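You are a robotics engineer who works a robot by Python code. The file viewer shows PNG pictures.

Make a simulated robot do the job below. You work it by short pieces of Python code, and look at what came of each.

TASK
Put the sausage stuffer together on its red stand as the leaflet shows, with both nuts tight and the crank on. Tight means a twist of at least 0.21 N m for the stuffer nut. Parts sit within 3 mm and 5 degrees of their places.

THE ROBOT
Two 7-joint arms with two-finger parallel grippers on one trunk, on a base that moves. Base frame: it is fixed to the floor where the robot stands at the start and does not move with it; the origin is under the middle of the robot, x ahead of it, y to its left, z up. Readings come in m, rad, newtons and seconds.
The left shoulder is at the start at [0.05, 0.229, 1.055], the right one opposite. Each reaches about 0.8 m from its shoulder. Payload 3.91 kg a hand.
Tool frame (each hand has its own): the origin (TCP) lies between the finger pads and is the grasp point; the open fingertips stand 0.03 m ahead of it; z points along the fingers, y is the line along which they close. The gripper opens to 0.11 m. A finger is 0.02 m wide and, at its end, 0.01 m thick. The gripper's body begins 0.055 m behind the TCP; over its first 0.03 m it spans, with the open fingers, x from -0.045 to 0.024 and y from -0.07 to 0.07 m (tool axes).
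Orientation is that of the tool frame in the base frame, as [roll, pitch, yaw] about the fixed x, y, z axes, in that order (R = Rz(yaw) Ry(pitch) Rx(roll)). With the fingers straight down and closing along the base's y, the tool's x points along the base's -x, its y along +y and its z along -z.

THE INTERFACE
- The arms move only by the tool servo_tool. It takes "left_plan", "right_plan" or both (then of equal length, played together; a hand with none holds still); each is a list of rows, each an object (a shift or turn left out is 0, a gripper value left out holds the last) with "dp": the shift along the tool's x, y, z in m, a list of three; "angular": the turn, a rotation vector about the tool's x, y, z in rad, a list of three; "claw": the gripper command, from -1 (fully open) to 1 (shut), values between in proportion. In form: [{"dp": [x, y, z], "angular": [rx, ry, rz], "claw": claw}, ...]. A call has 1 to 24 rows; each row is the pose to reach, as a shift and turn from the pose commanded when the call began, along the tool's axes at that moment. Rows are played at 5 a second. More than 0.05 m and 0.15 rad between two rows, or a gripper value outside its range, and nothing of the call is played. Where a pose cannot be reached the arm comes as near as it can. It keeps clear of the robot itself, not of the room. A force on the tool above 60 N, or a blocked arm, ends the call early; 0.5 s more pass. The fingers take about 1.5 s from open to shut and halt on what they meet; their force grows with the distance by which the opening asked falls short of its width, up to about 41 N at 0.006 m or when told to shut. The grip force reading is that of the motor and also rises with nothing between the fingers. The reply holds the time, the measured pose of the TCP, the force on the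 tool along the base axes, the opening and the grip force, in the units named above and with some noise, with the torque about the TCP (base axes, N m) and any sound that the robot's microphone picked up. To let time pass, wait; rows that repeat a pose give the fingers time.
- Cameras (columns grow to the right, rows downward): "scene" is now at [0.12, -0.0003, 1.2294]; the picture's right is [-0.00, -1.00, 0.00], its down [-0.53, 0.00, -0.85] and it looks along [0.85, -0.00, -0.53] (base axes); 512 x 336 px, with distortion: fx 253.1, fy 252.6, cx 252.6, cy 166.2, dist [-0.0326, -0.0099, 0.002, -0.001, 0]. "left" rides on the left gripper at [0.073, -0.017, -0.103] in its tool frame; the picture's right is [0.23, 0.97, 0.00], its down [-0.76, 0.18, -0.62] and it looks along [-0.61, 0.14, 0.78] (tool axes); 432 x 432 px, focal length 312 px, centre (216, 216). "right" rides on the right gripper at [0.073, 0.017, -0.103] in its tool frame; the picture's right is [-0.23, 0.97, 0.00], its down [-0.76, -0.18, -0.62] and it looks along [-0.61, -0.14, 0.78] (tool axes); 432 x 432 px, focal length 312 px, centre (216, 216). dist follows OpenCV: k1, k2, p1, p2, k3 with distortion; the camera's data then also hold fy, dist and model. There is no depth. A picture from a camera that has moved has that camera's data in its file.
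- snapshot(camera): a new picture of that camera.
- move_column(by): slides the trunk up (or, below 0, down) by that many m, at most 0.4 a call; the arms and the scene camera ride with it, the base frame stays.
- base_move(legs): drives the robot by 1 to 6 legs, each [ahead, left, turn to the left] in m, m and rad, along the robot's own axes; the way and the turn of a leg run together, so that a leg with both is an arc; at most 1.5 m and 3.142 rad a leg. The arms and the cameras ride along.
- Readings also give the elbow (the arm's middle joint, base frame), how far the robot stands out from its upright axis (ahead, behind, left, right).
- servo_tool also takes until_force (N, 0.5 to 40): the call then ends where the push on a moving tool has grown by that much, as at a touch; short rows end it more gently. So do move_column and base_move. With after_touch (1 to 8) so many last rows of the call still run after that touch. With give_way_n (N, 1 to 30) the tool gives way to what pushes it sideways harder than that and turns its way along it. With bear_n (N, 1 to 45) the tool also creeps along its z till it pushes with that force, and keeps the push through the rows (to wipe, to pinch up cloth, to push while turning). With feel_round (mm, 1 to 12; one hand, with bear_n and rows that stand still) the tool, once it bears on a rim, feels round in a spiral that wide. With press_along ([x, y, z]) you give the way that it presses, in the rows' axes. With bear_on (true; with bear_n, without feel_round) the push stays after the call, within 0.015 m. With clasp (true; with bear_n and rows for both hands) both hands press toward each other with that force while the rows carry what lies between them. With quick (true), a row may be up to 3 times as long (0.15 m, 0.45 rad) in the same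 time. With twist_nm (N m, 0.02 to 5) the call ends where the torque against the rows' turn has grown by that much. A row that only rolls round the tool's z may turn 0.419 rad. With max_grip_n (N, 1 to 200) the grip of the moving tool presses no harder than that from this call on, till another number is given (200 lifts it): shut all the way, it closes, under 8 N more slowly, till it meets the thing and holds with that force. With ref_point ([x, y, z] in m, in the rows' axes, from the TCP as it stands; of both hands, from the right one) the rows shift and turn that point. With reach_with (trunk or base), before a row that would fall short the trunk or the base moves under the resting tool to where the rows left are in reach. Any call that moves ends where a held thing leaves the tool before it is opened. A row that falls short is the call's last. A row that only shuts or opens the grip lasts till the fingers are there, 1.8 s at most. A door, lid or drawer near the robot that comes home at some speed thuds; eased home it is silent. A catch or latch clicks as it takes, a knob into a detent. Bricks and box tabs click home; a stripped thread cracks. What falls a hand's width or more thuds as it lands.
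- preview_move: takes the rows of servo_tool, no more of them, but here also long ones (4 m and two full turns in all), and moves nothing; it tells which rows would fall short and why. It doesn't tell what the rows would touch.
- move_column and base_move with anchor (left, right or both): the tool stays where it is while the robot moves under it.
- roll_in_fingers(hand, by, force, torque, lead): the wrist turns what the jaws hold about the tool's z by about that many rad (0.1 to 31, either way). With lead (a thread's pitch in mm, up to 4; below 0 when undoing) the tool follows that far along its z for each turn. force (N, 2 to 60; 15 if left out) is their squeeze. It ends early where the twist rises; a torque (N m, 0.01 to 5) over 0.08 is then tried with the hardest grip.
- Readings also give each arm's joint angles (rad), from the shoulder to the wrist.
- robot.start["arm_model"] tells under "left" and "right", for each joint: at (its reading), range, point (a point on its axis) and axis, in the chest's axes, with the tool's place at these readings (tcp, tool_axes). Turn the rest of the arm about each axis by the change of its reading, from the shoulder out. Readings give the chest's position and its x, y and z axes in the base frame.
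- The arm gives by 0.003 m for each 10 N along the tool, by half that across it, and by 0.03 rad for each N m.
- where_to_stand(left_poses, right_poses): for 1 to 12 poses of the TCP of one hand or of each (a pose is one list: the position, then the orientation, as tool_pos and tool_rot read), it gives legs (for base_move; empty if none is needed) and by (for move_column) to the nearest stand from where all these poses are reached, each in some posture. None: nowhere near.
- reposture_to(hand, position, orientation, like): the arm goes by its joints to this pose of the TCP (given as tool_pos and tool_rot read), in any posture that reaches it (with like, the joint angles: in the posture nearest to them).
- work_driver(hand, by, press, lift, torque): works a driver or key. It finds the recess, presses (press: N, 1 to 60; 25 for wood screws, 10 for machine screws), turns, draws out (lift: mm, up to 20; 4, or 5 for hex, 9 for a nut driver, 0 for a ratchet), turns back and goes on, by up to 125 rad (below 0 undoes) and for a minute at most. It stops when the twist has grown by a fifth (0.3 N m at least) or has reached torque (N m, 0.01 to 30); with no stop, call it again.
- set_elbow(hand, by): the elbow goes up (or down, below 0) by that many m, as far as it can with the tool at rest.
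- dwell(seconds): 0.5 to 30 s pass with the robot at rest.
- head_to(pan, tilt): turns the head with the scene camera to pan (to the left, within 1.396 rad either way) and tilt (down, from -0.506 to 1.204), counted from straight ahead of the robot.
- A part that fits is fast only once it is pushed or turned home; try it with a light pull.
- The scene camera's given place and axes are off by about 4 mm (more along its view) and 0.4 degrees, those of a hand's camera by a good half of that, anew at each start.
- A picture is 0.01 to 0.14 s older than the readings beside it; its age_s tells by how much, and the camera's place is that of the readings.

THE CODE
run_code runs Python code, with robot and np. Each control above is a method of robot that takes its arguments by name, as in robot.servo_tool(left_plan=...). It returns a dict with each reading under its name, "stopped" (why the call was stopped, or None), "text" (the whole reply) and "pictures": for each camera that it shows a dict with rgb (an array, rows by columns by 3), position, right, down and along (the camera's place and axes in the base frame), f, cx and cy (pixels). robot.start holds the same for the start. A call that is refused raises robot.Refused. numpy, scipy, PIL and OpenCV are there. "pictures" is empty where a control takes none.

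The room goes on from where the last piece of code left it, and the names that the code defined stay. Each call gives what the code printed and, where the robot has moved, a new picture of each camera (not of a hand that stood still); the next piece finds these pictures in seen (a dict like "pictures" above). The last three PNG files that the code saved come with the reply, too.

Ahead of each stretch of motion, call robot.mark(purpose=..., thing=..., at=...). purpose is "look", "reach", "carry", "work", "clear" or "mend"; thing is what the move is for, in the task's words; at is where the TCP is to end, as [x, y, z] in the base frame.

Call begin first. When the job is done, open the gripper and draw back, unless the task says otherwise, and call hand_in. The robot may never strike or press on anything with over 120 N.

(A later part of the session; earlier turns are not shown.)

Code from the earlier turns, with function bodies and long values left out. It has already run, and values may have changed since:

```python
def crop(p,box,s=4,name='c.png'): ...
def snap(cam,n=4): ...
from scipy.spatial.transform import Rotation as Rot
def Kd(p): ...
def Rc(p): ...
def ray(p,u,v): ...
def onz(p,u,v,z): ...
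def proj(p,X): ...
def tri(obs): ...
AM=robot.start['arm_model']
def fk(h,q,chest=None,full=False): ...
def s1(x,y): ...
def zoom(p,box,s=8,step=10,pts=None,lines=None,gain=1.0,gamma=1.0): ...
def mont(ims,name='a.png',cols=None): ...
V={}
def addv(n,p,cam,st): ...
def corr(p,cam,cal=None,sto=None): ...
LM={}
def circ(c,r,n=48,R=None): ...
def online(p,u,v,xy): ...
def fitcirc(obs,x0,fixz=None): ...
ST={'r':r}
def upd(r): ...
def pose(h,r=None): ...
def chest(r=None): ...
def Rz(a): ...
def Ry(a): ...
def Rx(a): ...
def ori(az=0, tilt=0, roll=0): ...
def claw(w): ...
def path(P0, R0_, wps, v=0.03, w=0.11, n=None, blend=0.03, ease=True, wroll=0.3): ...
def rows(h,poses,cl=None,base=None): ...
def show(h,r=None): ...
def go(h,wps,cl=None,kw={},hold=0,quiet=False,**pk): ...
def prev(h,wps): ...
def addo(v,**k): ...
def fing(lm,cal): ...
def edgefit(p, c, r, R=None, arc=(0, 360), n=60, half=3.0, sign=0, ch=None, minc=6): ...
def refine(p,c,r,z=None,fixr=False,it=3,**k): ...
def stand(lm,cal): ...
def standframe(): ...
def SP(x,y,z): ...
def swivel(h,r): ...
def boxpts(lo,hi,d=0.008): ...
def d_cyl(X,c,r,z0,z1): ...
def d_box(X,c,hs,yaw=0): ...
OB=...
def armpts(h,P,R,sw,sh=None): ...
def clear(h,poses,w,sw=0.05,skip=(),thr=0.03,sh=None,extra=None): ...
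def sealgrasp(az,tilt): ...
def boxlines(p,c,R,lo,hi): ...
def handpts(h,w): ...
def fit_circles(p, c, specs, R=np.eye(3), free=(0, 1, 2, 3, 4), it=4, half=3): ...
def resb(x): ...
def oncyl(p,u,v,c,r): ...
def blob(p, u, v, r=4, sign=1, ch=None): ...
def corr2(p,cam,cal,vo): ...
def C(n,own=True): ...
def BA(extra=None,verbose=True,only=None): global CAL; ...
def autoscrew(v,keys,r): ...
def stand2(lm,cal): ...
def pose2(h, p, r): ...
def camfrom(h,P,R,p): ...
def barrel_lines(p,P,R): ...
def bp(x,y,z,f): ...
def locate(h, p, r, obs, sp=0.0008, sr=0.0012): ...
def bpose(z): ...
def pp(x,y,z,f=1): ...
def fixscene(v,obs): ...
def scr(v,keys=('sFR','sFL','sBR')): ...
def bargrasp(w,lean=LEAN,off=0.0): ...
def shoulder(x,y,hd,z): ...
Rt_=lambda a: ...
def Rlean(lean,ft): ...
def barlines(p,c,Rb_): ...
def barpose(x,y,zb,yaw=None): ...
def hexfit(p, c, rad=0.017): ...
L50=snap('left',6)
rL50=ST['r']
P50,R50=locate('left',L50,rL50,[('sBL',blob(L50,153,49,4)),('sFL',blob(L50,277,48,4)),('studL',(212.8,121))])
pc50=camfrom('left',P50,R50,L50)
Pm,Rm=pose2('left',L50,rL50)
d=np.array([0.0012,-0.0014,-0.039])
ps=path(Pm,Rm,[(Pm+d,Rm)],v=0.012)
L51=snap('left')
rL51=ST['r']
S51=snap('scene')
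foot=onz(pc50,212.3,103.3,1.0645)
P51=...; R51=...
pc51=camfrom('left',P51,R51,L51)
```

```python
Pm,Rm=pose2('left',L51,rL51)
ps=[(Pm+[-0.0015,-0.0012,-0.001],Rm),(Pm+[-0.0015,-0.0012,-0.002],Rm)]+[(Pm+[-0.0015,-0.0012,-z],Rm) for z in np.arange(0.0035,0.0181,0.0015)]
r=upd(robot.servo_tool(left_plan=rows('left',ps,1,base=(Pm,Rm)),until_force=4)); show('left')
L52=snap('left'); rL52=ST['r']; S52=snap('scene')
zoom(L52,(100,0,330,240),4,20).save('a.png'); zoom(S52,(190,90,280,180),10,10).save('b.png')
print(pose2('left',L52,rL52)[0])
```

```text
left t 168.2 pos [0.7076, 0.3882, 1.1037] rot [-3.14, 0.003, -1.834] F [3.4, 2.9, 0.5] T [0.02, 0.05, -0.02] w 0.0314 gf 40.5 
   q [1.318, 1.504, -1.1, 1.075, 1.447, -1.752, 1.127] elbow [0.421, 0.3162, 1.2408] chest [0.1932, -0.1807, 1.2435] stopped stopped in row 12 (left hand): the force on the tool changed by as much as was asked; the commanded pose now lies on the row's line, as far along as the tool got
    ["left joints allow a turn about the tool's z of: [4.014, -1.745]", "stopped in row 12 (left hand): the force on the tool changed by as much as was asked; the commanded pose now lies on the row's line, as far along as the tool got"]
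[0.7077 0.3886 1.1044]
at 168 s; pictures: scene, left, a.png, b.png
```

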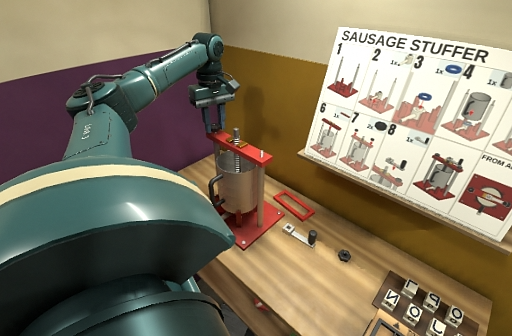

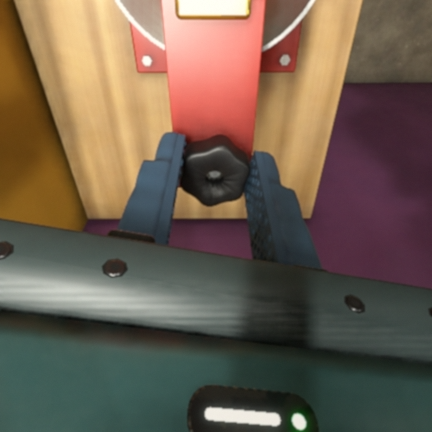

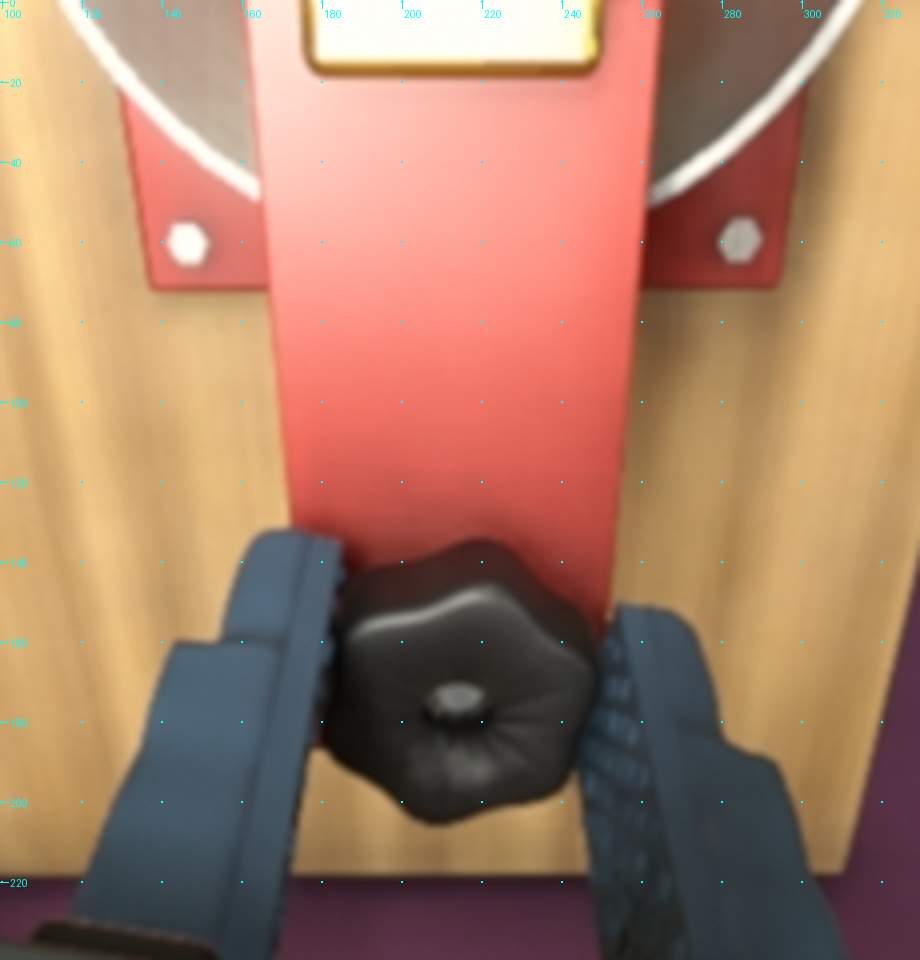

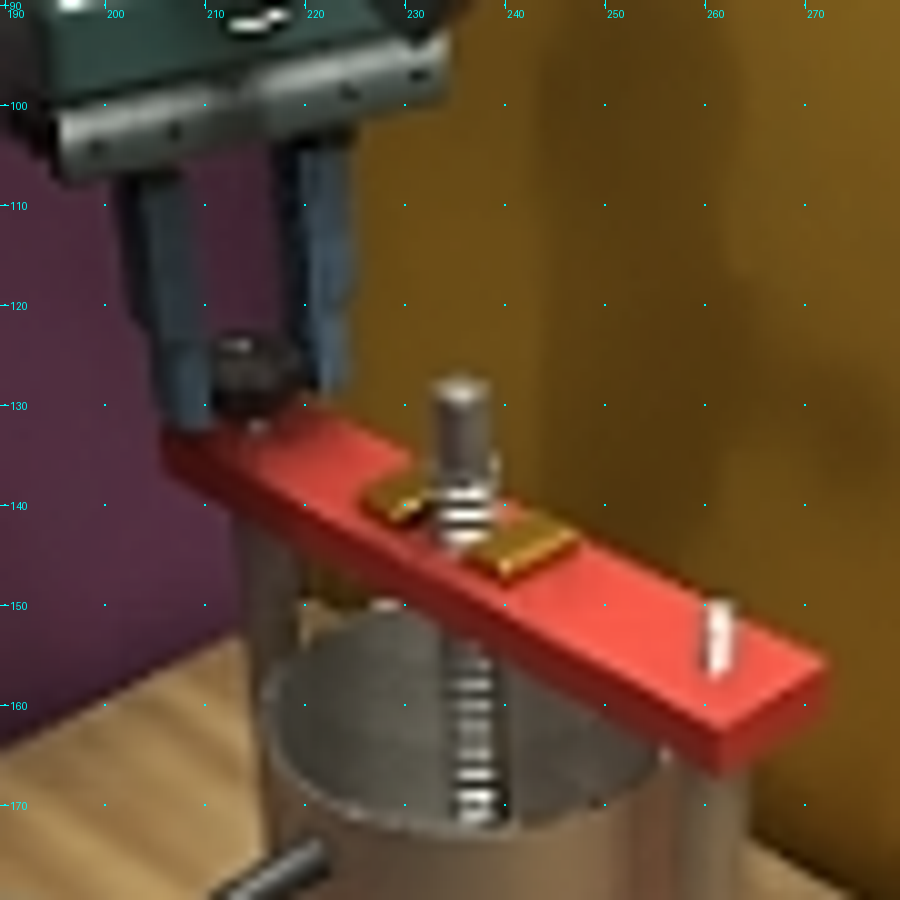

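```python
Pm,Rm=pose2('left',L52,rL52)
robot.mark(purpose='work',thing='first nut',at=[0.708,0.389,1.099])
ps=[(Pm+[0.0006,0.0005,-z],Rm) for z in np.arange(0.0007,0.0065,0.0007)]
r=upd(robot.servo_tool(left_plan=rows('left',ps,1,base=(Pm,Rm)),until_force=6)); show('left')
L53=snap('left'); rL53=ST['r']; S53=snap('scene')
zoom(L53,(100,0,330,240),4,20).save('a.png'); zoom(S53,(190,90,280,180),10,10).save('b.png')
print(pose2('left',L53,rL53)[0])
```

```text
left t 169.8 pos [0.7076, 0.3882, 1.1037] rot [-3.14, 0.001, -1.834] F [0.7, 0.4, 0.6] T [0.02, -0.02, -0.01] w 0.0314 gf 41.1 
   q [1.318, 1.501, -1.098, 1.07, 1.447, -1.754, 1.126] elbow [0.4249, 0.3177, 1.2421] chest [0.1929, -0.181, 1.2434] stopped stopped in row 5 (left hand): the force on the tool changed by as much as was asked; the commanded pose now lies on the row's line, as far along as the tool got
    ["left joints allow a turn about the tool's z of: [4.014, -1.745]", "stopped in row 5 (left hand): the force on the tool changed by as much as was asked; the commanded pose now lies on the row's line, as far along as the tool got"]
[0.7077 0.3886 1.1044]
at 170 s; pictures: scene, a.png, b.png
```

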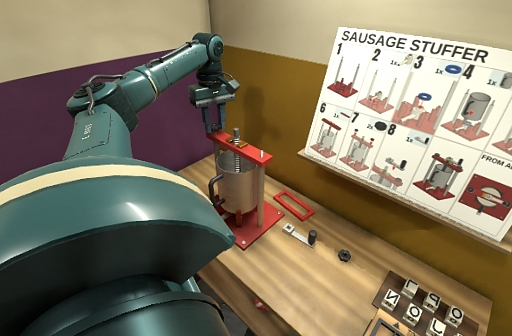

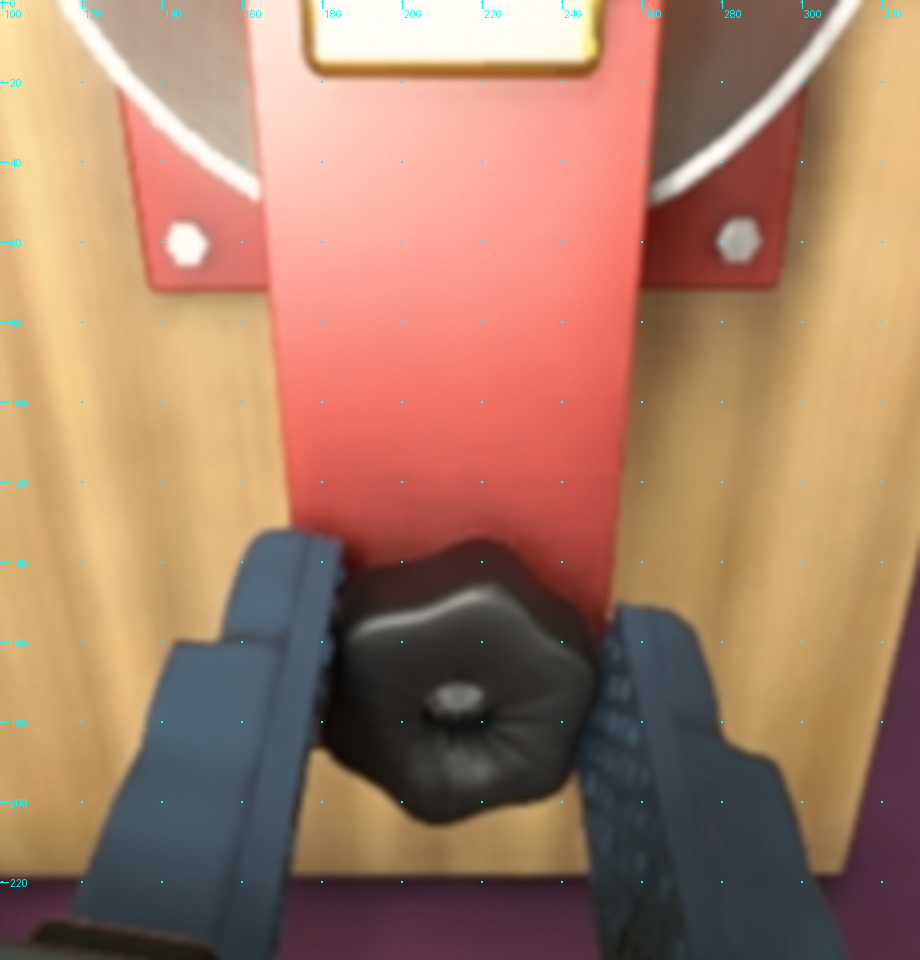

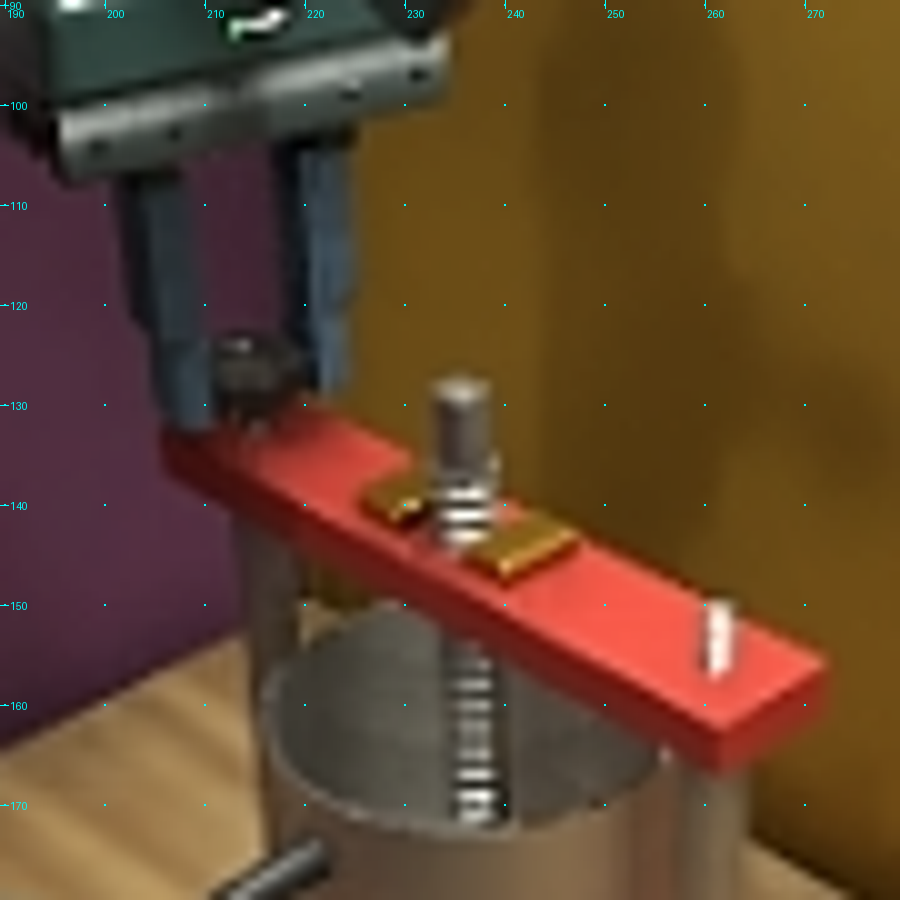

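```python
r=upd(robot.roll_in_fingers(hand='left',by=31,force=15,torque=0.32,lead=1.0)); show('left')
L54=snap('left'); rL54=ST['r']; S54=snap('scene')
zoom(L54,(100,40,330,260),4,20).save('a.png'); zoom(S54,(190,90,280,180),10,10).save('b.png')
print(pose2('left',L54,rL54)[0])
```

```text
left t 232.3 pos [0.7079, 0.3906, 1.102] rot [-3.136, 0.005, 0.764] F [0.0, 0.2, -0.1] T [0.01, 0.0, 0.01] w 0.0487 gf 0.1 
   q [0.757, 1.417, -0.377, 1.047, 1.271, -1.85, -2.594] elbow [0.4299, 0.3073, 1.2137] chest [0.1929, -0.1809, 1.2435] stopped None
    ['fingers rolled: 19.373', 'strokes: 7']
[0.7087 0.3895 1.1013]
at 232 s; pictures: scene, left, a.png, b.png
```

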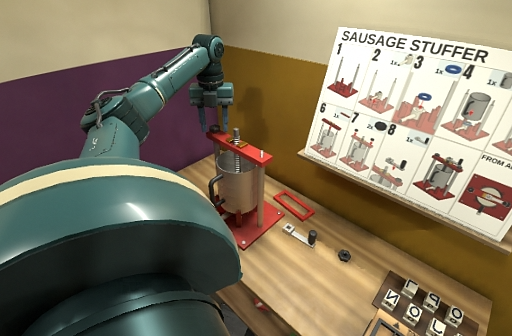

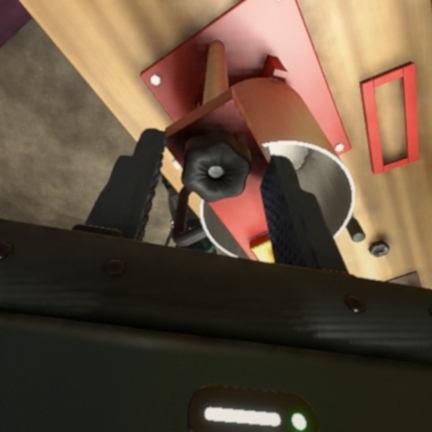

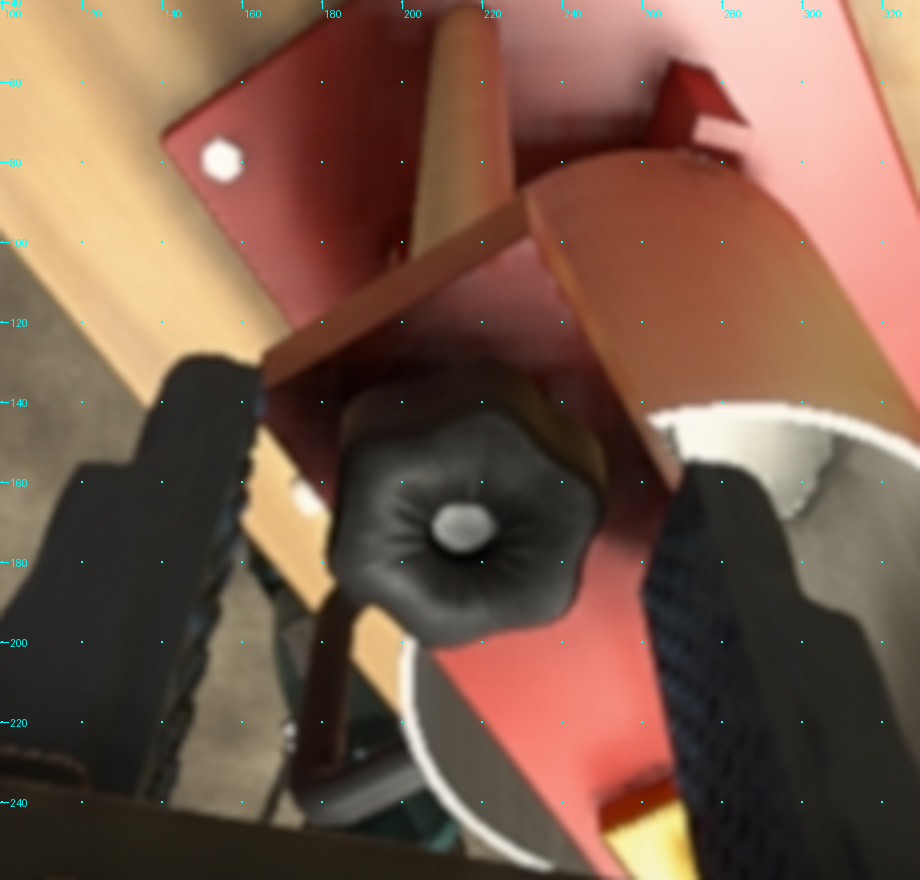

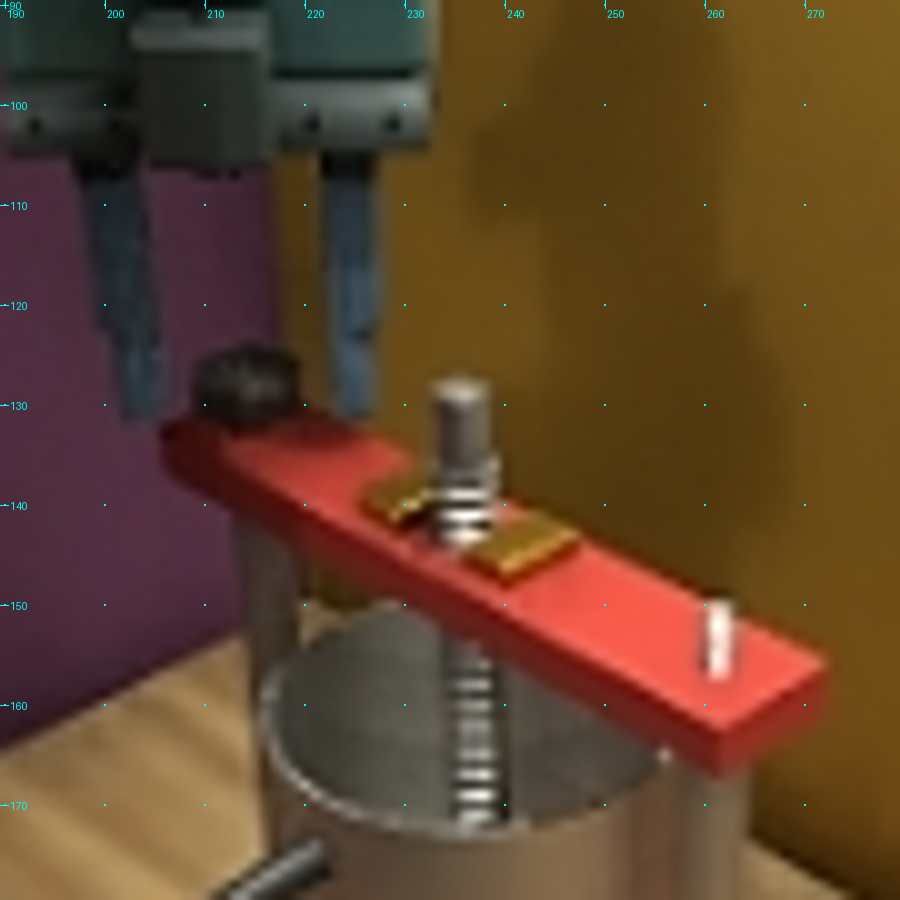

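```python
print(rL54['text']); print(rL54.keys())
mont([zoom(S,(200,115,230,145),14,5,gamma=1.6) for S in (S51,S53,S54)],'a.png')
zoom(L54,(170,120,260,210),10,10,gamma=1.8).save('b.png')
```

```text
time: 232.3
left_tool_pos: [0.7079, 0.3906, 1.102]
left_tool_rot: [-3.136, 0.005, 0.764]
left_wrist_force: [0.0, 0.2, -0.1]
left_mean force: [-0.25, -0.22, -0.2]
left_ft_torque: [0.01, 0.0, 0.01]
left_width: 0.0487
left_finger_force: 0.1
left_joint angles: [0.757, 1.417, -0.377, 1.047, 1.271, -1.85, -2.594]
left_elbow: [0.4299, 0.3073, 1.2137]
right_tool_pos: [0.4986, -0.4627, 1.2695]
right_tool_rot: [-3.141, 0.001, 2.878]
right_wrist_force: [0.2, 0.4, 0.5]
right_mean force: [0.02, -0.13, -0.07]
right_ft_torque: [0.0, 0.01, -0.02]
right_width: 0.1099
right_finger_force: 0.1
right_joint angles: [1.902, 0.81, -1.239, 1.904, -1.129, 2.012, -1.906]
right_elbow: [0.3341, -0.6758, 1.3235]
trunk travel left (down, up): [-0.463, 0.04]
robot x, y, heading: [0.191, -0.1776, -0.261]
stands out: [0.413, 0.295, 0.782, 0.508]
chest position: [0.1929, -0.1809, 1.2435]
chest axes: [[0.9655, -0.2604, 0.0], [0.2604, 0.9655, 0.0], [0.0, 0.0, 1.0]]
head pan, tilt: [0.998, 0.62]
fingers rolled: 19.373
strokes: 7
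dict_keys(['stopped', 'text', 'time', 'left_tool_pos', 'left_tool_rot', 'left_wrist_force', 'left_mean force', 'left_ft_torque', 'left_width', 'left_finger_force', 'left_joint angles', 'left_elbow', 'right_tool_pos', 'right_tool_rot', 'right_wrist_force', 'right_mean force', 'right_ft_torque', 'right_width', 'right_finger_force', 'right_joint angles', 'right_elbow', 'trunk travel left (down, up)', 'robot x, y, heading', 'stands out', 'chest position', 'chest axes', 'head pan, tilt', 'fingers rolled', 'strokes', 'pictures'])
at 232 s; pictures: a.png, b.png
```

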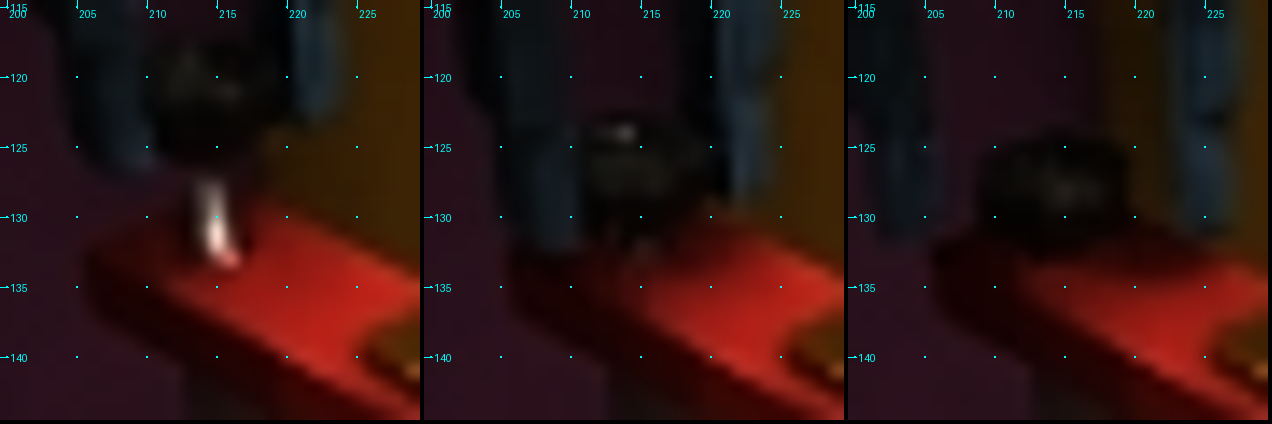

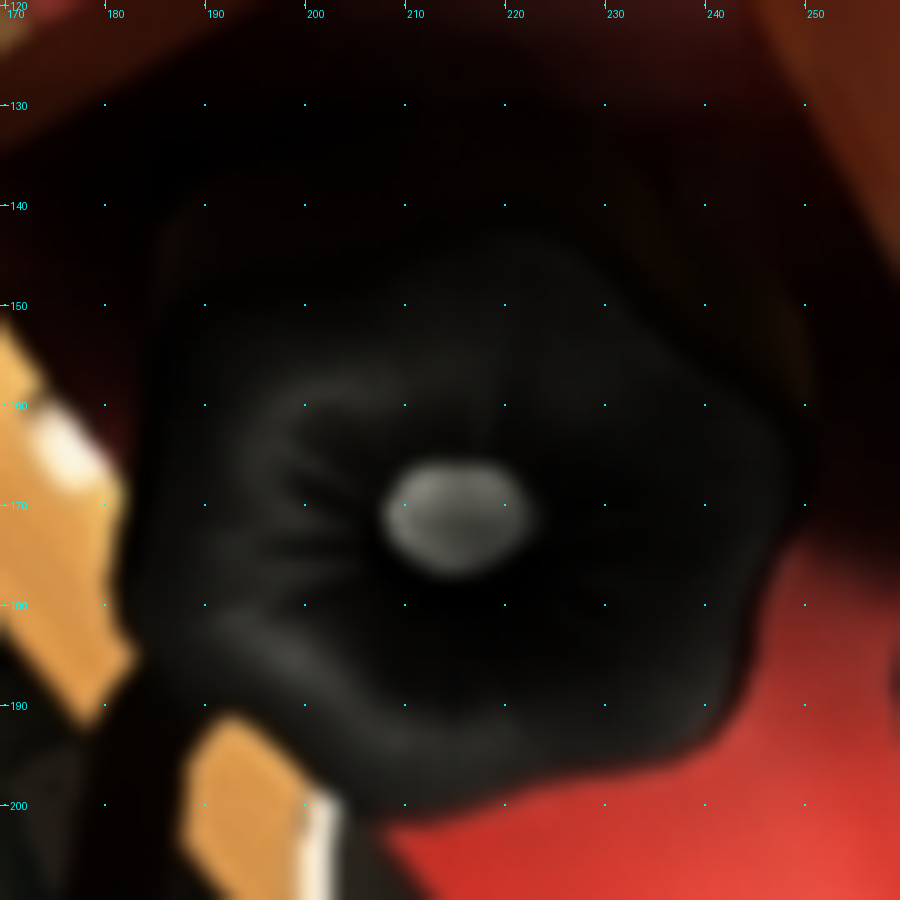

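```python
r=upd(robot.roll_in_fingers(hand='left',by=19,force=15,torque=0.32,lead=1.25)); show('left')
L55=snap('left'); rL55=ST['r']; S55=snap('scene')
zoom(L55,(100,40,330,260),4,20,gamma=0.7).save('a.png'); mont([zoom(S,(200,115,230,145),14,5,gamma=0.6) for S in (S53,S54,S55)],'b.png')
print(pose2('left',L55,rL55)[0])
```

```text
left t 278.3 pos [0.7092, 0.3909, 1.1007] rot [3.135, -0.008, -1.834] F [-0.7, -0.2, -0.7] T [0.0, -0.01, -0.01] w 0.0489 gf 0.1 
   q [0.648, 1.223, 0.079, 1.04, 0.892, -2.026, 0.984] elbow [0.4517, 0.2889, 1.1721] chest [0.1929, -0.1809, 1.2435] stopped the twist at the wrist rose to the torque asked for
    ['fingers rolled: 6.772', 'strokes: 5', 'stopped: the twist at the wrist rose to the torque asked for']
[0.7089 0.3909 1.1006]
at 278 s; pictures: scene, left, a.png, b.png
```

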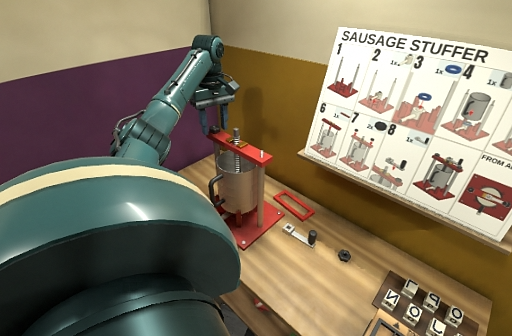

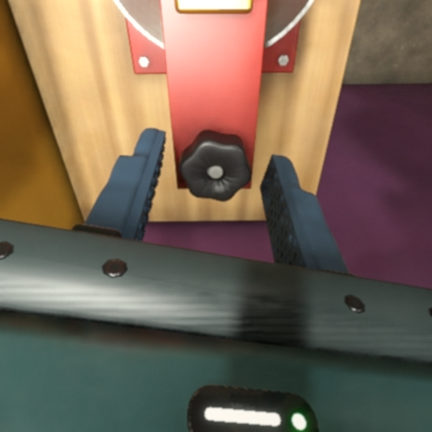

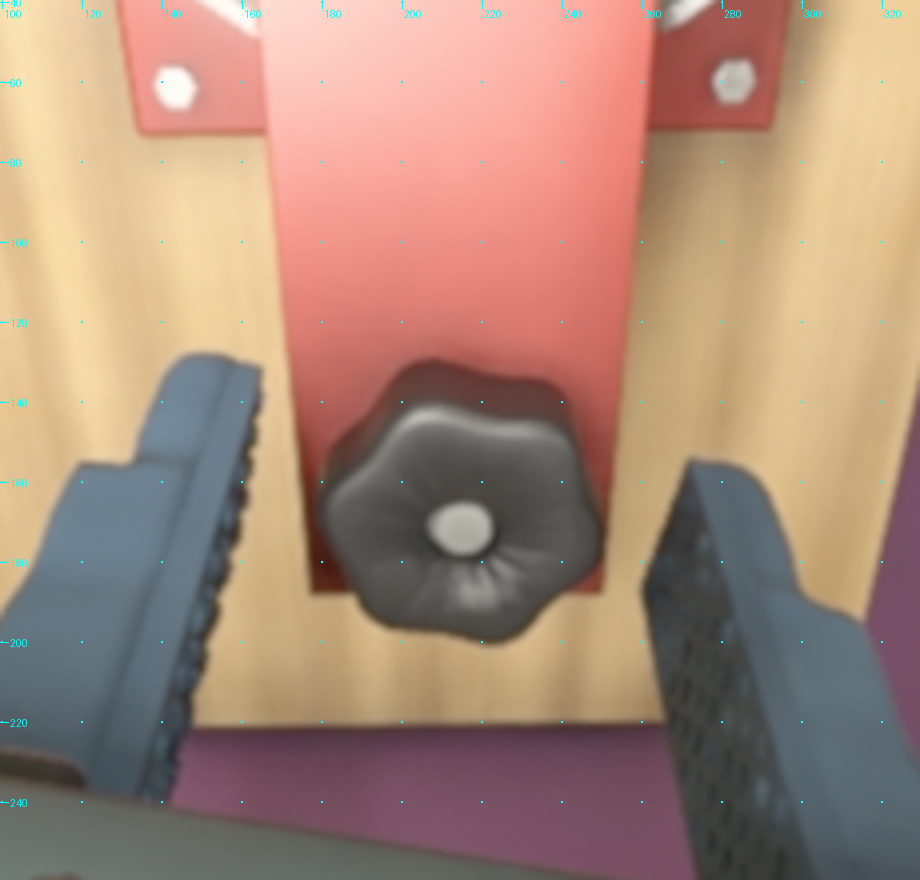

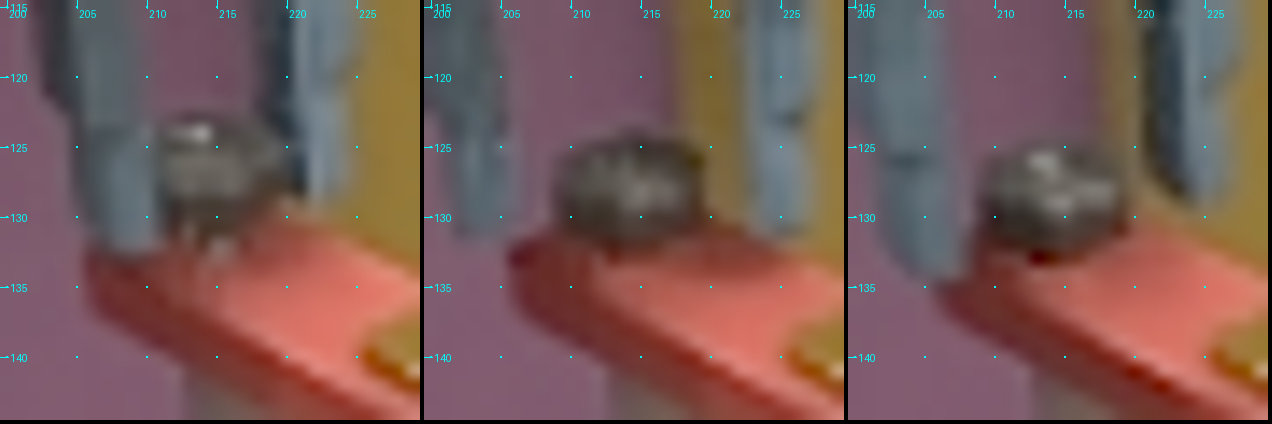

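```python
for k,(p_,cam,st) in V.items():
    if cam=='scene': print(k,st,np.round(p_['position'],3),np.round(p_['along'],2))
zoom(S55,(280,10,420,200),5,20).save('a.png')
```

```text
S0 0 [ 0.12  -0.     1.229] [ 0.85 -0.   -0.53]
S1 0 [ 0.103 -0.     1.197] [ 0.58 -0.   -0.81]
S2 1 [0.257 0.114 1.215] [ 0.72  0.23 -0.66]
SL 0 [ 0.122 -0.007  1.274] [ 0.99 -0.08 -0.08]
S3 1 [0.257 0.114 1.216] [ 0.72  0.23 -0.66]
S4 1 [0.257 0.114 1.215] [ 0.72  0.23 -0.66]
S5 1 [0.257 0.114 1.214] [ 0.72  0.23 -0.66]
S9 1 [0.257 0.114 1.216] [ 0.72  0.23 -0.66]
S10 1 [0.257 0.114 1.213] [ 0.72  0.23 -0.66]
S11 1 [0.257 0.114 1.213] [ 0.72  0.23 -0.66]
S13 1 [0.257 0.114 1.212] [ 0.72  0.23 -0.66]
S17 1 [0.257 0.114 1.211] [ 0.72  0.23 -0.66]
S18 1 [0.257 0.114 1.211] [ 0.72  0.23 -0.66]
S19 1 [0.257 0.114 1.211] [ 0.72  0.23 -0.66]
S20 1 [0.257 0.114 1.331] [ 0.72  0.23 -0.66]
S21 2 [0.257 0.028 1.331] [ 0.72  0.23 -0.66]
S22 2 [0.257 0.028 1.33 ] [ 0.72  0.23 -0.66]
S25 2 [0.258 0.029 1.329] [ 0.72  0.23 -0.66]
S26 2 [0.258 0.029 1.33 ] [ 0.72  0.23 -0.66]
S28 2 [0.257 0.028 1.33 ] [ 0.72  0.23 -0.66]
S29 2 [0.257 0.028 1.332] [ 0.72  0.23 -0.66]
S31 2 [0.258 0.029 1.332] [ 0.72  0.23 -0.66]
S32 2 [0.258 0.029 1.329] [ 0.72  0.23 -0.66]
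S33 2 [0.258 0.029 1.329] [ 0.72  0.23 -0.66]
S34 2 [0.258 0.029 1.332] [ 0.72  0.23 -0.66]
S35 2 [0.257 0.028 1.33 ] [ 0.72  0.23 -0.66]
S36 3 [ 0.307 -0.184  1.33 ] [ 0.75  0.03 -0.66]
S37 3 [ 0.307 -0.185  1.159] [ 0.75  0.03 -0.66]
S38 3 [ 0.307 -0.185  1.16 ] [ 0.75  0.03 -0.66]
S39 3 [ 0.307 -0.185  1.16 ] [ 0.75  0.03 -0.66]
S42 3 [ 0.307 -0.185  1.398] [ 0.75  0.03 -0.66]
S43 3 [ 0.288 -0.128  1.411] [ 0.6   0.55 -0.58]
S44 3 [ 0.288 -0.128  1.411] [ 0.6   0.55 -0.58]
S45 3 [ 0.288 -0.128  1.411] [ 0.6   0.55 -0.58]
S46 3 [ 0.288 -0.128  1.411] [ 0.6   0.55 -0.58]
S47 3 [ 0.288 -0.128  1.409] [ 0.6   0.55 -0.58]
S50 3 [ 0.288 -0.128  1.412] [ 0.6   0.55 -0.58]
at 278 s; pictures: a.png
```

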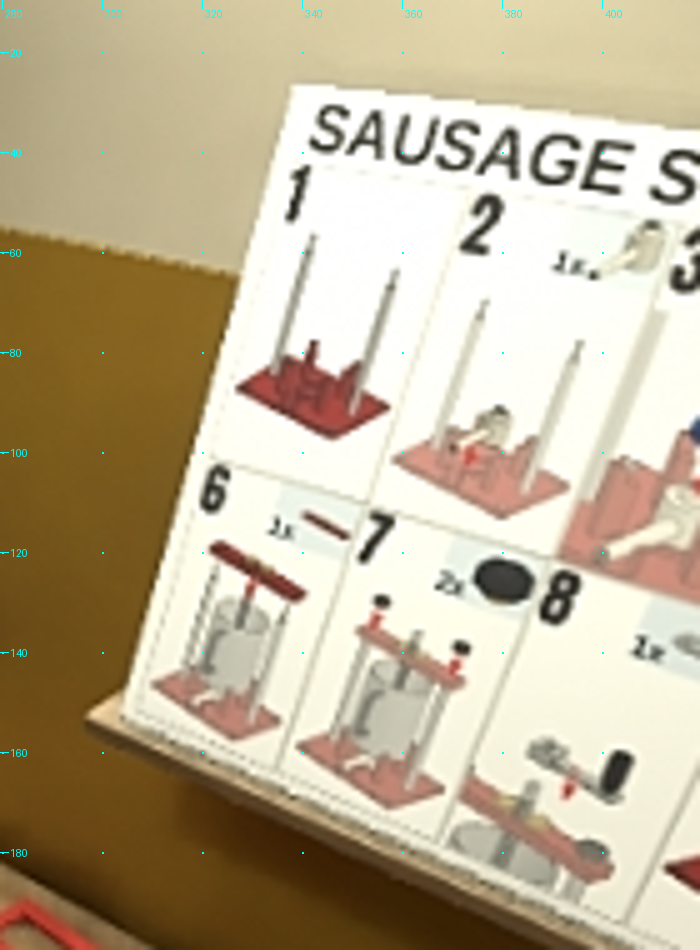

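```python
mont([zoom(V['SL'][0],(100,60,260,300),3,20),zoom(V['S0'][0],(100,0,260,240),3,20)],'a.png')
```

```text
at 278 s; pictures: a.png
```

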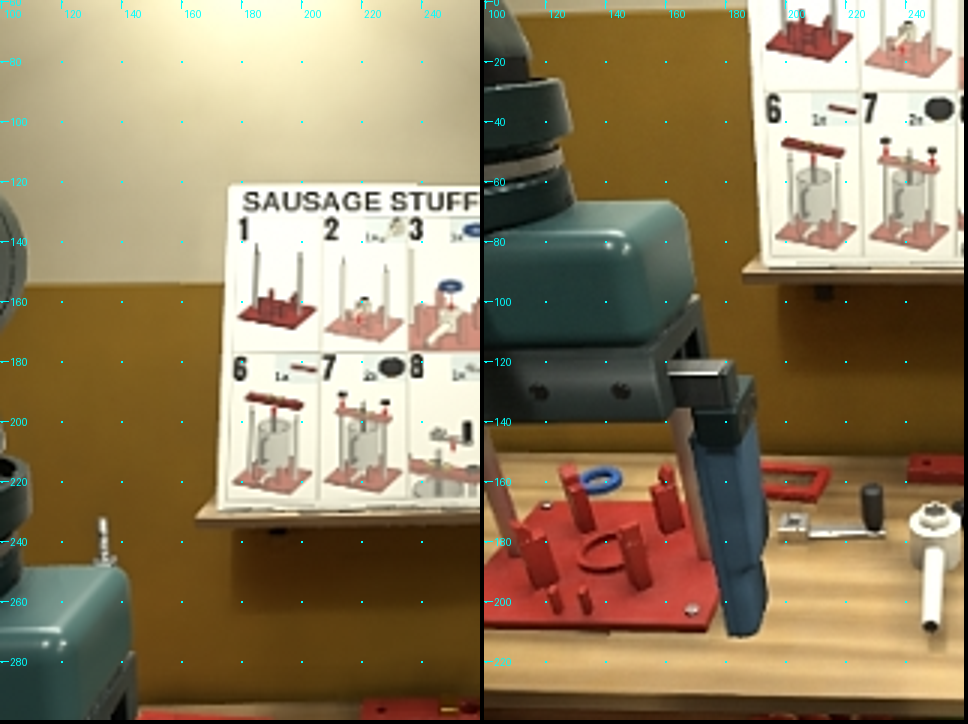

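```python
addv('S55',S55,'scene',3)
print('leaf top',tri([(C('SL'),175.8,120.8),(C('S55'),337.7,26.3)]))
print('leaf bot',tri([(C('SL'),171.5,229),(C('S55'),304,153.5),(C('S0'),192,88)]))
print('shelf',tri([(C('SL'),164.8,231.8),(C('S55'),296.8,152.6),(C('S0'),185.7,89.6)]))
print(proj(C('S55'),[LM['sFR'],LM['studR'],LM['nut2'],LM['knob'],LM['crank']]))
zoom(S55,(230,200,380,290),7,10,pts=proj(C('S55'),[LM['sFR'],LM['sBR'],LM['nut2'],LM['knob'],LM['crank']])).save('a.png')
print(swivel('left',ST['r']))
for k in ['L46','L47','L48']:
    r_=globals()['r'+k]; print(k,r_['left_tool_pos'],r_['left_tool_rot'],r_['left_joint angles'],r_['left_elbow'])
for j in range(7): print(AM['left']['range'][j])
```

```text
leaf top (array([0.8705, 0.1461, 1.3459]), [array([0.3, 0.3]), array([-0.3, -0.4])])
leaf bot (array([0.8019, 0.1498, 1.0529]), [array([0.4, 0.6]), array([-0.4, -0.6]), array([ 0.1, -0.1])])
shelf (array([0.7951, 0.1662, 1.05  ]), [array([ 0.2, -0.1]), array([-0.,  0.]), array([-0.2,  0.1])])
[[243.3246 242.0749]
 [261.3862 150.4999]
 [344.8179 254.5233]
 [312.7963 233.1989]
 [288.4186 227.2376]]
(array([0.3008, 0.0272, 1.2435]), array([0.4528, 0.2886, 1.1725]), array([0.7096, 0.391 , 1.2907]), array([0.7084, 0.3898, 1.1008]))
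L46 [0.7057, 0.3117, 1.0815] [-3.132, -0.759, -1.615] [1.34, 1.421, -1.367, 0.747, 2.265, -1.838, 1.201] [0.4429, 0.3019, 1.2319]
L47 [0.6133, -0.0744, 0.8861] [3.138, -0.001, -2.659] [1.164, 0.92, -1.637, 1.983, 1.18, -1.325, 1.866] [0.5394, 0.2066, 1.1597]
L48 [0.6157, -0.0774, 0.8339] [-3.141, 0.003, -2.658] [1.079, 0.86, -1.691, 1.864, 1.093, -1.21, 1.861] [0.5419, 0.1925, 1.1373]
[-1.15192, 2.96706]
[-0.40143, 2.56563]
[-2.56563, 2.56563]
[0.03491, 2.51327]
[-2.86234, 2.86234]
[-2.00713, 2.00713]
[-3.00197, 3.00197]
at 278 s; pictures: a.png
```

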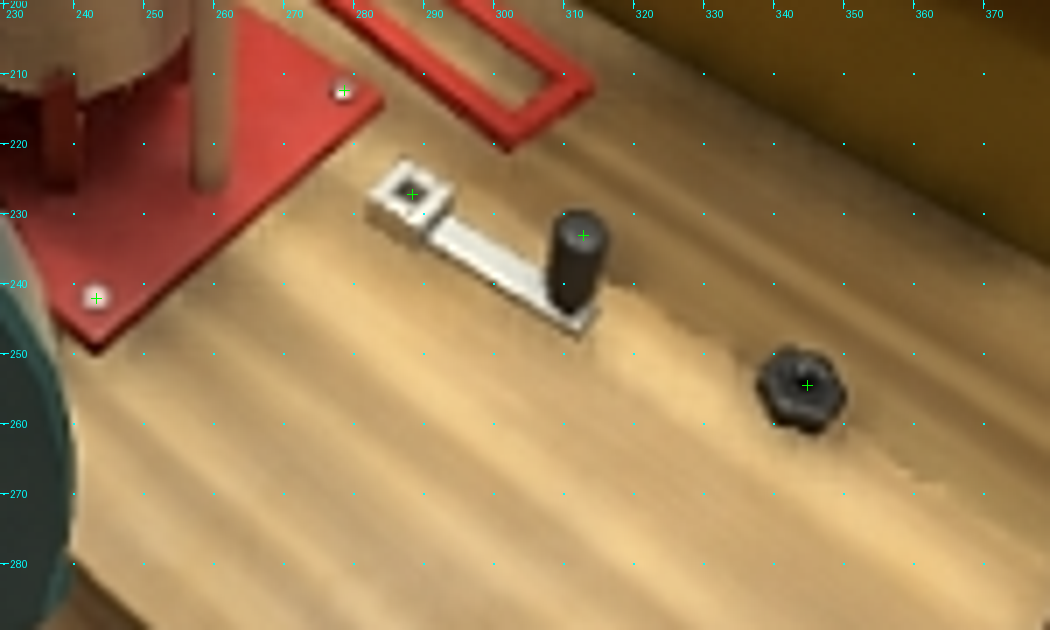

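```python
P0,R0_=pose('left')
n2=LM['nut2'].copy()
def nutgrasp(n,az,tilt,back=0,zt=0.8345):
    R=ori(az,tilt); z=R[:,2]; c=np.array([n[0],n[1],0.811]); d=(zt-0.811)/-z[2]
    return c-z*(d+back),R
Pg,Rg=nutgrasp(n2,1,18); Ppre,_=nutgrasp(n2,1,18,0.05)
print(Pg,Ppre)
wps=[(P0+[0,0,0.045],ori(75,8)),(np.array([0.64,0.30,1.165]),ori(50,18)),(np.array([0.61,0.12,1.12]),ori(20,18)),(np.array([0.66,0.0,0.97]),ori(1,18)),(Ppre,Rg)]
prev('left',wps+[(Pg,Rg)])
ps=path(P0,R0_,wps,v=0.036); print(len(ps))
for sw in(-0.6,0.05): clear('left',ps+[(Pg,Rg)],0.055,sw=sw,thr=0.05,skip=('nut1',))
print(list(OB.keys()))
```

```text
[ 0.7658 -0.0333  0.8345] [ 0.7503 -0.0336  0.8821]
every row is in reach
24
max reach 0.548 {('fingers', 'table'): (0.002, 24), ('fingers', 'nut2'): (0.008, 24), ('fingers', 'bar'): (0.013, 0), ('fingers', 'colL'): (0.016, 0), ('fingers', 'rod'): (0.018, 4), ('fingers', 'crank'): (0.039, 24), ('wrist', 'shelf'): (0.039, 24), ('body', 'crank'): (0.042, 24), ('body', 'shelf'): (0.048, 22), ('flange', 'shelf'): (0.048, 23), ('fingers', 'colR'): (0.049, 9)}
max reach 0.548 {('fingers', 'table'): (0.002, 24), ('fingers', 'nut2'): (0.008, 24), ('fingers', 'bar'): (0.013, 0), ('fingers', 'colL'): (0.016, 0), ('fingers', 'rod'): (0.018, 4), ('fingers', 'crank'): (0.039, 24), ('wrist', 'shelf'): (0.039, 24), ('body', 'crank'): (0.042, 24), ('body', 'shelf'): (0.048, 22), ('flange', 'shelf'): (0.048, 23), ('fingers', 'colR'): (0.049, 9)}
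['colL', 'colR', 'posts', 'elbow', 'table', 'wall', 'side', 'shelf', 'barrel', 'rod', 'nut2', 'nut1', 'crank', 'dice', 'board', 'bar']
at 278 s; pictures: scene
```

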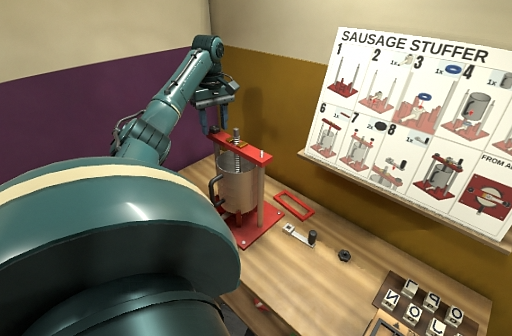

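```python
OB['nut1']=lambda X:np.maximum(np.hypot(X[:,0]-0.7062,X[:,1]-0.3903)-0.0175,np.abs(X[:,2]-1.073)-0.009)
wps=[(P0+[0,0,0.055],ori(75,8)),(np.array([0.625,0.32,1.17]),ori(52,18)),(np.array([0.61,0.12,1.12]),ori(20,18)),(np.array([0.66,0.0,0.97]),ori(1,18)),(Ppre,Rg)]
ps=path(P0,R0_,wps,v=0.04,n=24); print(len(ps), max(np.linalg.norm(ps[i+1][0]-ps[i][0]) for i in range(23)))
clear('left',ps,0.05,sw=-0.6,thr=0.05)
print(np.round([p_[0]-P0 for p_ in ps[:5]],4))
```

```text
24 0.034076024623434224
max reach 0.548 {('fingers', 'nut1'): (0.005, 0), ('fingers', 'colL'): (0.013, 0), ('fingers', 'bar'): (0.014, 0), ('fingers', 'rod'): (0.033, 5), ('fingers', 'nut2'): (0.034, 23), ('fingers', 'crank'): (0.045, 22), ('body', 'shelf'): (0.048, 22), ('flange', 'shelf'): (0.048, 23), ('fingers', 'table'): (0.049, 23)}
[[ 0.      0.      0.0085]
 [-0.0006 -0.0005  0.033 ]
 [-0.0086 -0.0073  0.0533]
 [-0.025  -0.0211  0.0592]
 [-0.0431 -0.0363  0.0623]]
at 278 s; pictures: none, as the robot has not moved
```

```python
robot.mark(purpose='reach',thing='second nut',at=[float(x) for x in Pg])
r=upd(robot.servo_tool(left_plan=rows('left',ps,claw(0.05)),max_grip_n=200)); show('left')
L56=snap('left'); rL56=ST['r']; S56=snap('scene')
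pc=camfrom('left',*pose2('left',L56,rL56),L56)
print(proj(pc,[n2]))
u,v=proj(pc,[n2])[0].astype(int)
zoom(L56,(u-50,v-50,u+50,v+50),9,10,pts=proj(pc,[n2]),gamma=0.7).save('a.png')
```

```text
left t 284.3 pos [0.7486, -0.0333, 0.8819] rot [3.134, 0.315, -3.126] F [-0.4, -0.3, 0.8] T [0.03, 0.03, 0.06] w 0.0498 gf 0.0 
   q [0.628, 0.794, -0.855, 1.7, 0.705, -1.417, 0.963] elbow [0.494, 0.1935, 1.0662] chest [0.1929, -0.1809, 1.2439] stopped None
    ["left joints allow a turn about the tool's z of: [4.189, -2.967]"]
[[213.5212 136.6053]]
at 284 s; pictures: scene, left, a.png
```

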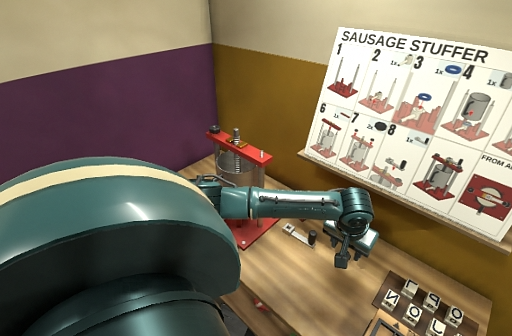

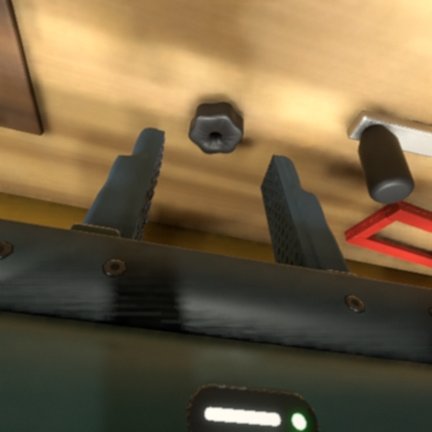

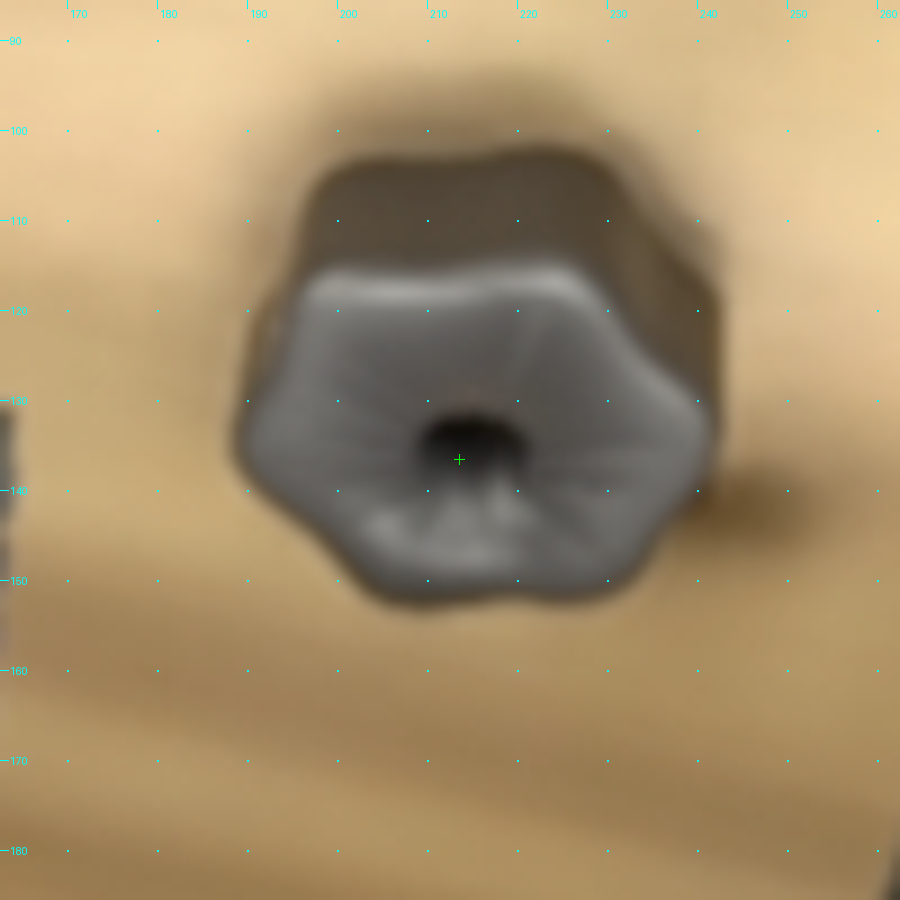

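```python
P56,R56=pose2('left',L56,rL56); pc=camfrom('left',P56,R56,L56)
cs=[(188.5,134.5),(198,116),(226,115.3),(242,134),(230,151.5),(205,152.3)]
X=np.array([onz(pc,u,v,0.8155) for u,v in cs]); c=X.mean(0); print(c, onz(pc,215,135.5,0.8165))
d=X-c; print(np.degrees(np.arctan2(d[:,1],d[:,0]))%60, np.hypot(d[:,0],d[:,1]))
print(P56,Rot.from_matrix(R56).as_euler('xyz'))
```

```text
[ 0.773  -0.0325  0.8155] [ 0.7727 -0.0324  0.8165]
[46.2911 49.5752 50.1666 48.6613 49.2967 50.4751] [0.0159 0.0162 0.0157 0.0161 0.0163 0.0162]
[ 0.7487 -0.034   0.8817] [ 3.1355  0.3155 -3.1244]
at 284 s; pictures: none, as the robot has not moved
```

```python
n2m=np.array([0.7728,-0.0324,0.8165])
Pg,Rg=nutgrasp(n2m,-11,18,0,0.835)
ps=path(P56,R56,[(Pg-0.02*Rg[:,2],Rg),(Pg,Rg)],v=0.012,w=0.07,blend=0.01); print(len(ps))
clear('left',ps,0.048,sw=-0.5,thr=0.04)
r=upd(robot.servo_tool(left_plan=rows('left',ps,claw(0.048),base=(P56,R56)))); show('left')
L57=snap('left'); rL57=ST['r']
P57,R57=pose2('left',L57,rL57); pc=camfrom('left',P57,R57,L57)
print(P57,Pg,proj(pc,[n2m]))
zoom(L57,(140,110,300,240),6,10,pts=proj(pc,[n2m]),gamma=0.7).save('a.png')
```

```text
7
max reach 0.469 {('fingers', 'table'): (0.002, 6), ('fingers', 'nut2'): (0.003, 4), ('body', 'crank'): (0.034, 6), ('fingers', 'crank'): (0.037, 6), ('wrist', 'shelf'): (0.039, 6)}
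left t 286.1 pos [0.7652, -0.0321, 0.8342] rot [-3.137, 0.315, 2.951] F [0.6, 0.4, 0.0] T [0.02, 0.0, -0.02] w 0.0475 gf 0.2 
   q [0.625, 0.778, -0.913, 1.531, 0.759, -1.203, 0.688] elbow [0.4957, 0.1896, 1.0617] chest [0.1946, -0.1798, 1.2423] stopped None
    ["left joints allow a turn about the tool's z of: [4.014, -3.316]"]
[ 0.7657 -0.0321  0.8346] [ 0.7651 -0.0309  0.835 ] [[216.8048 178.0352]]
at 286 s; pictures: scene, left, a.png
```

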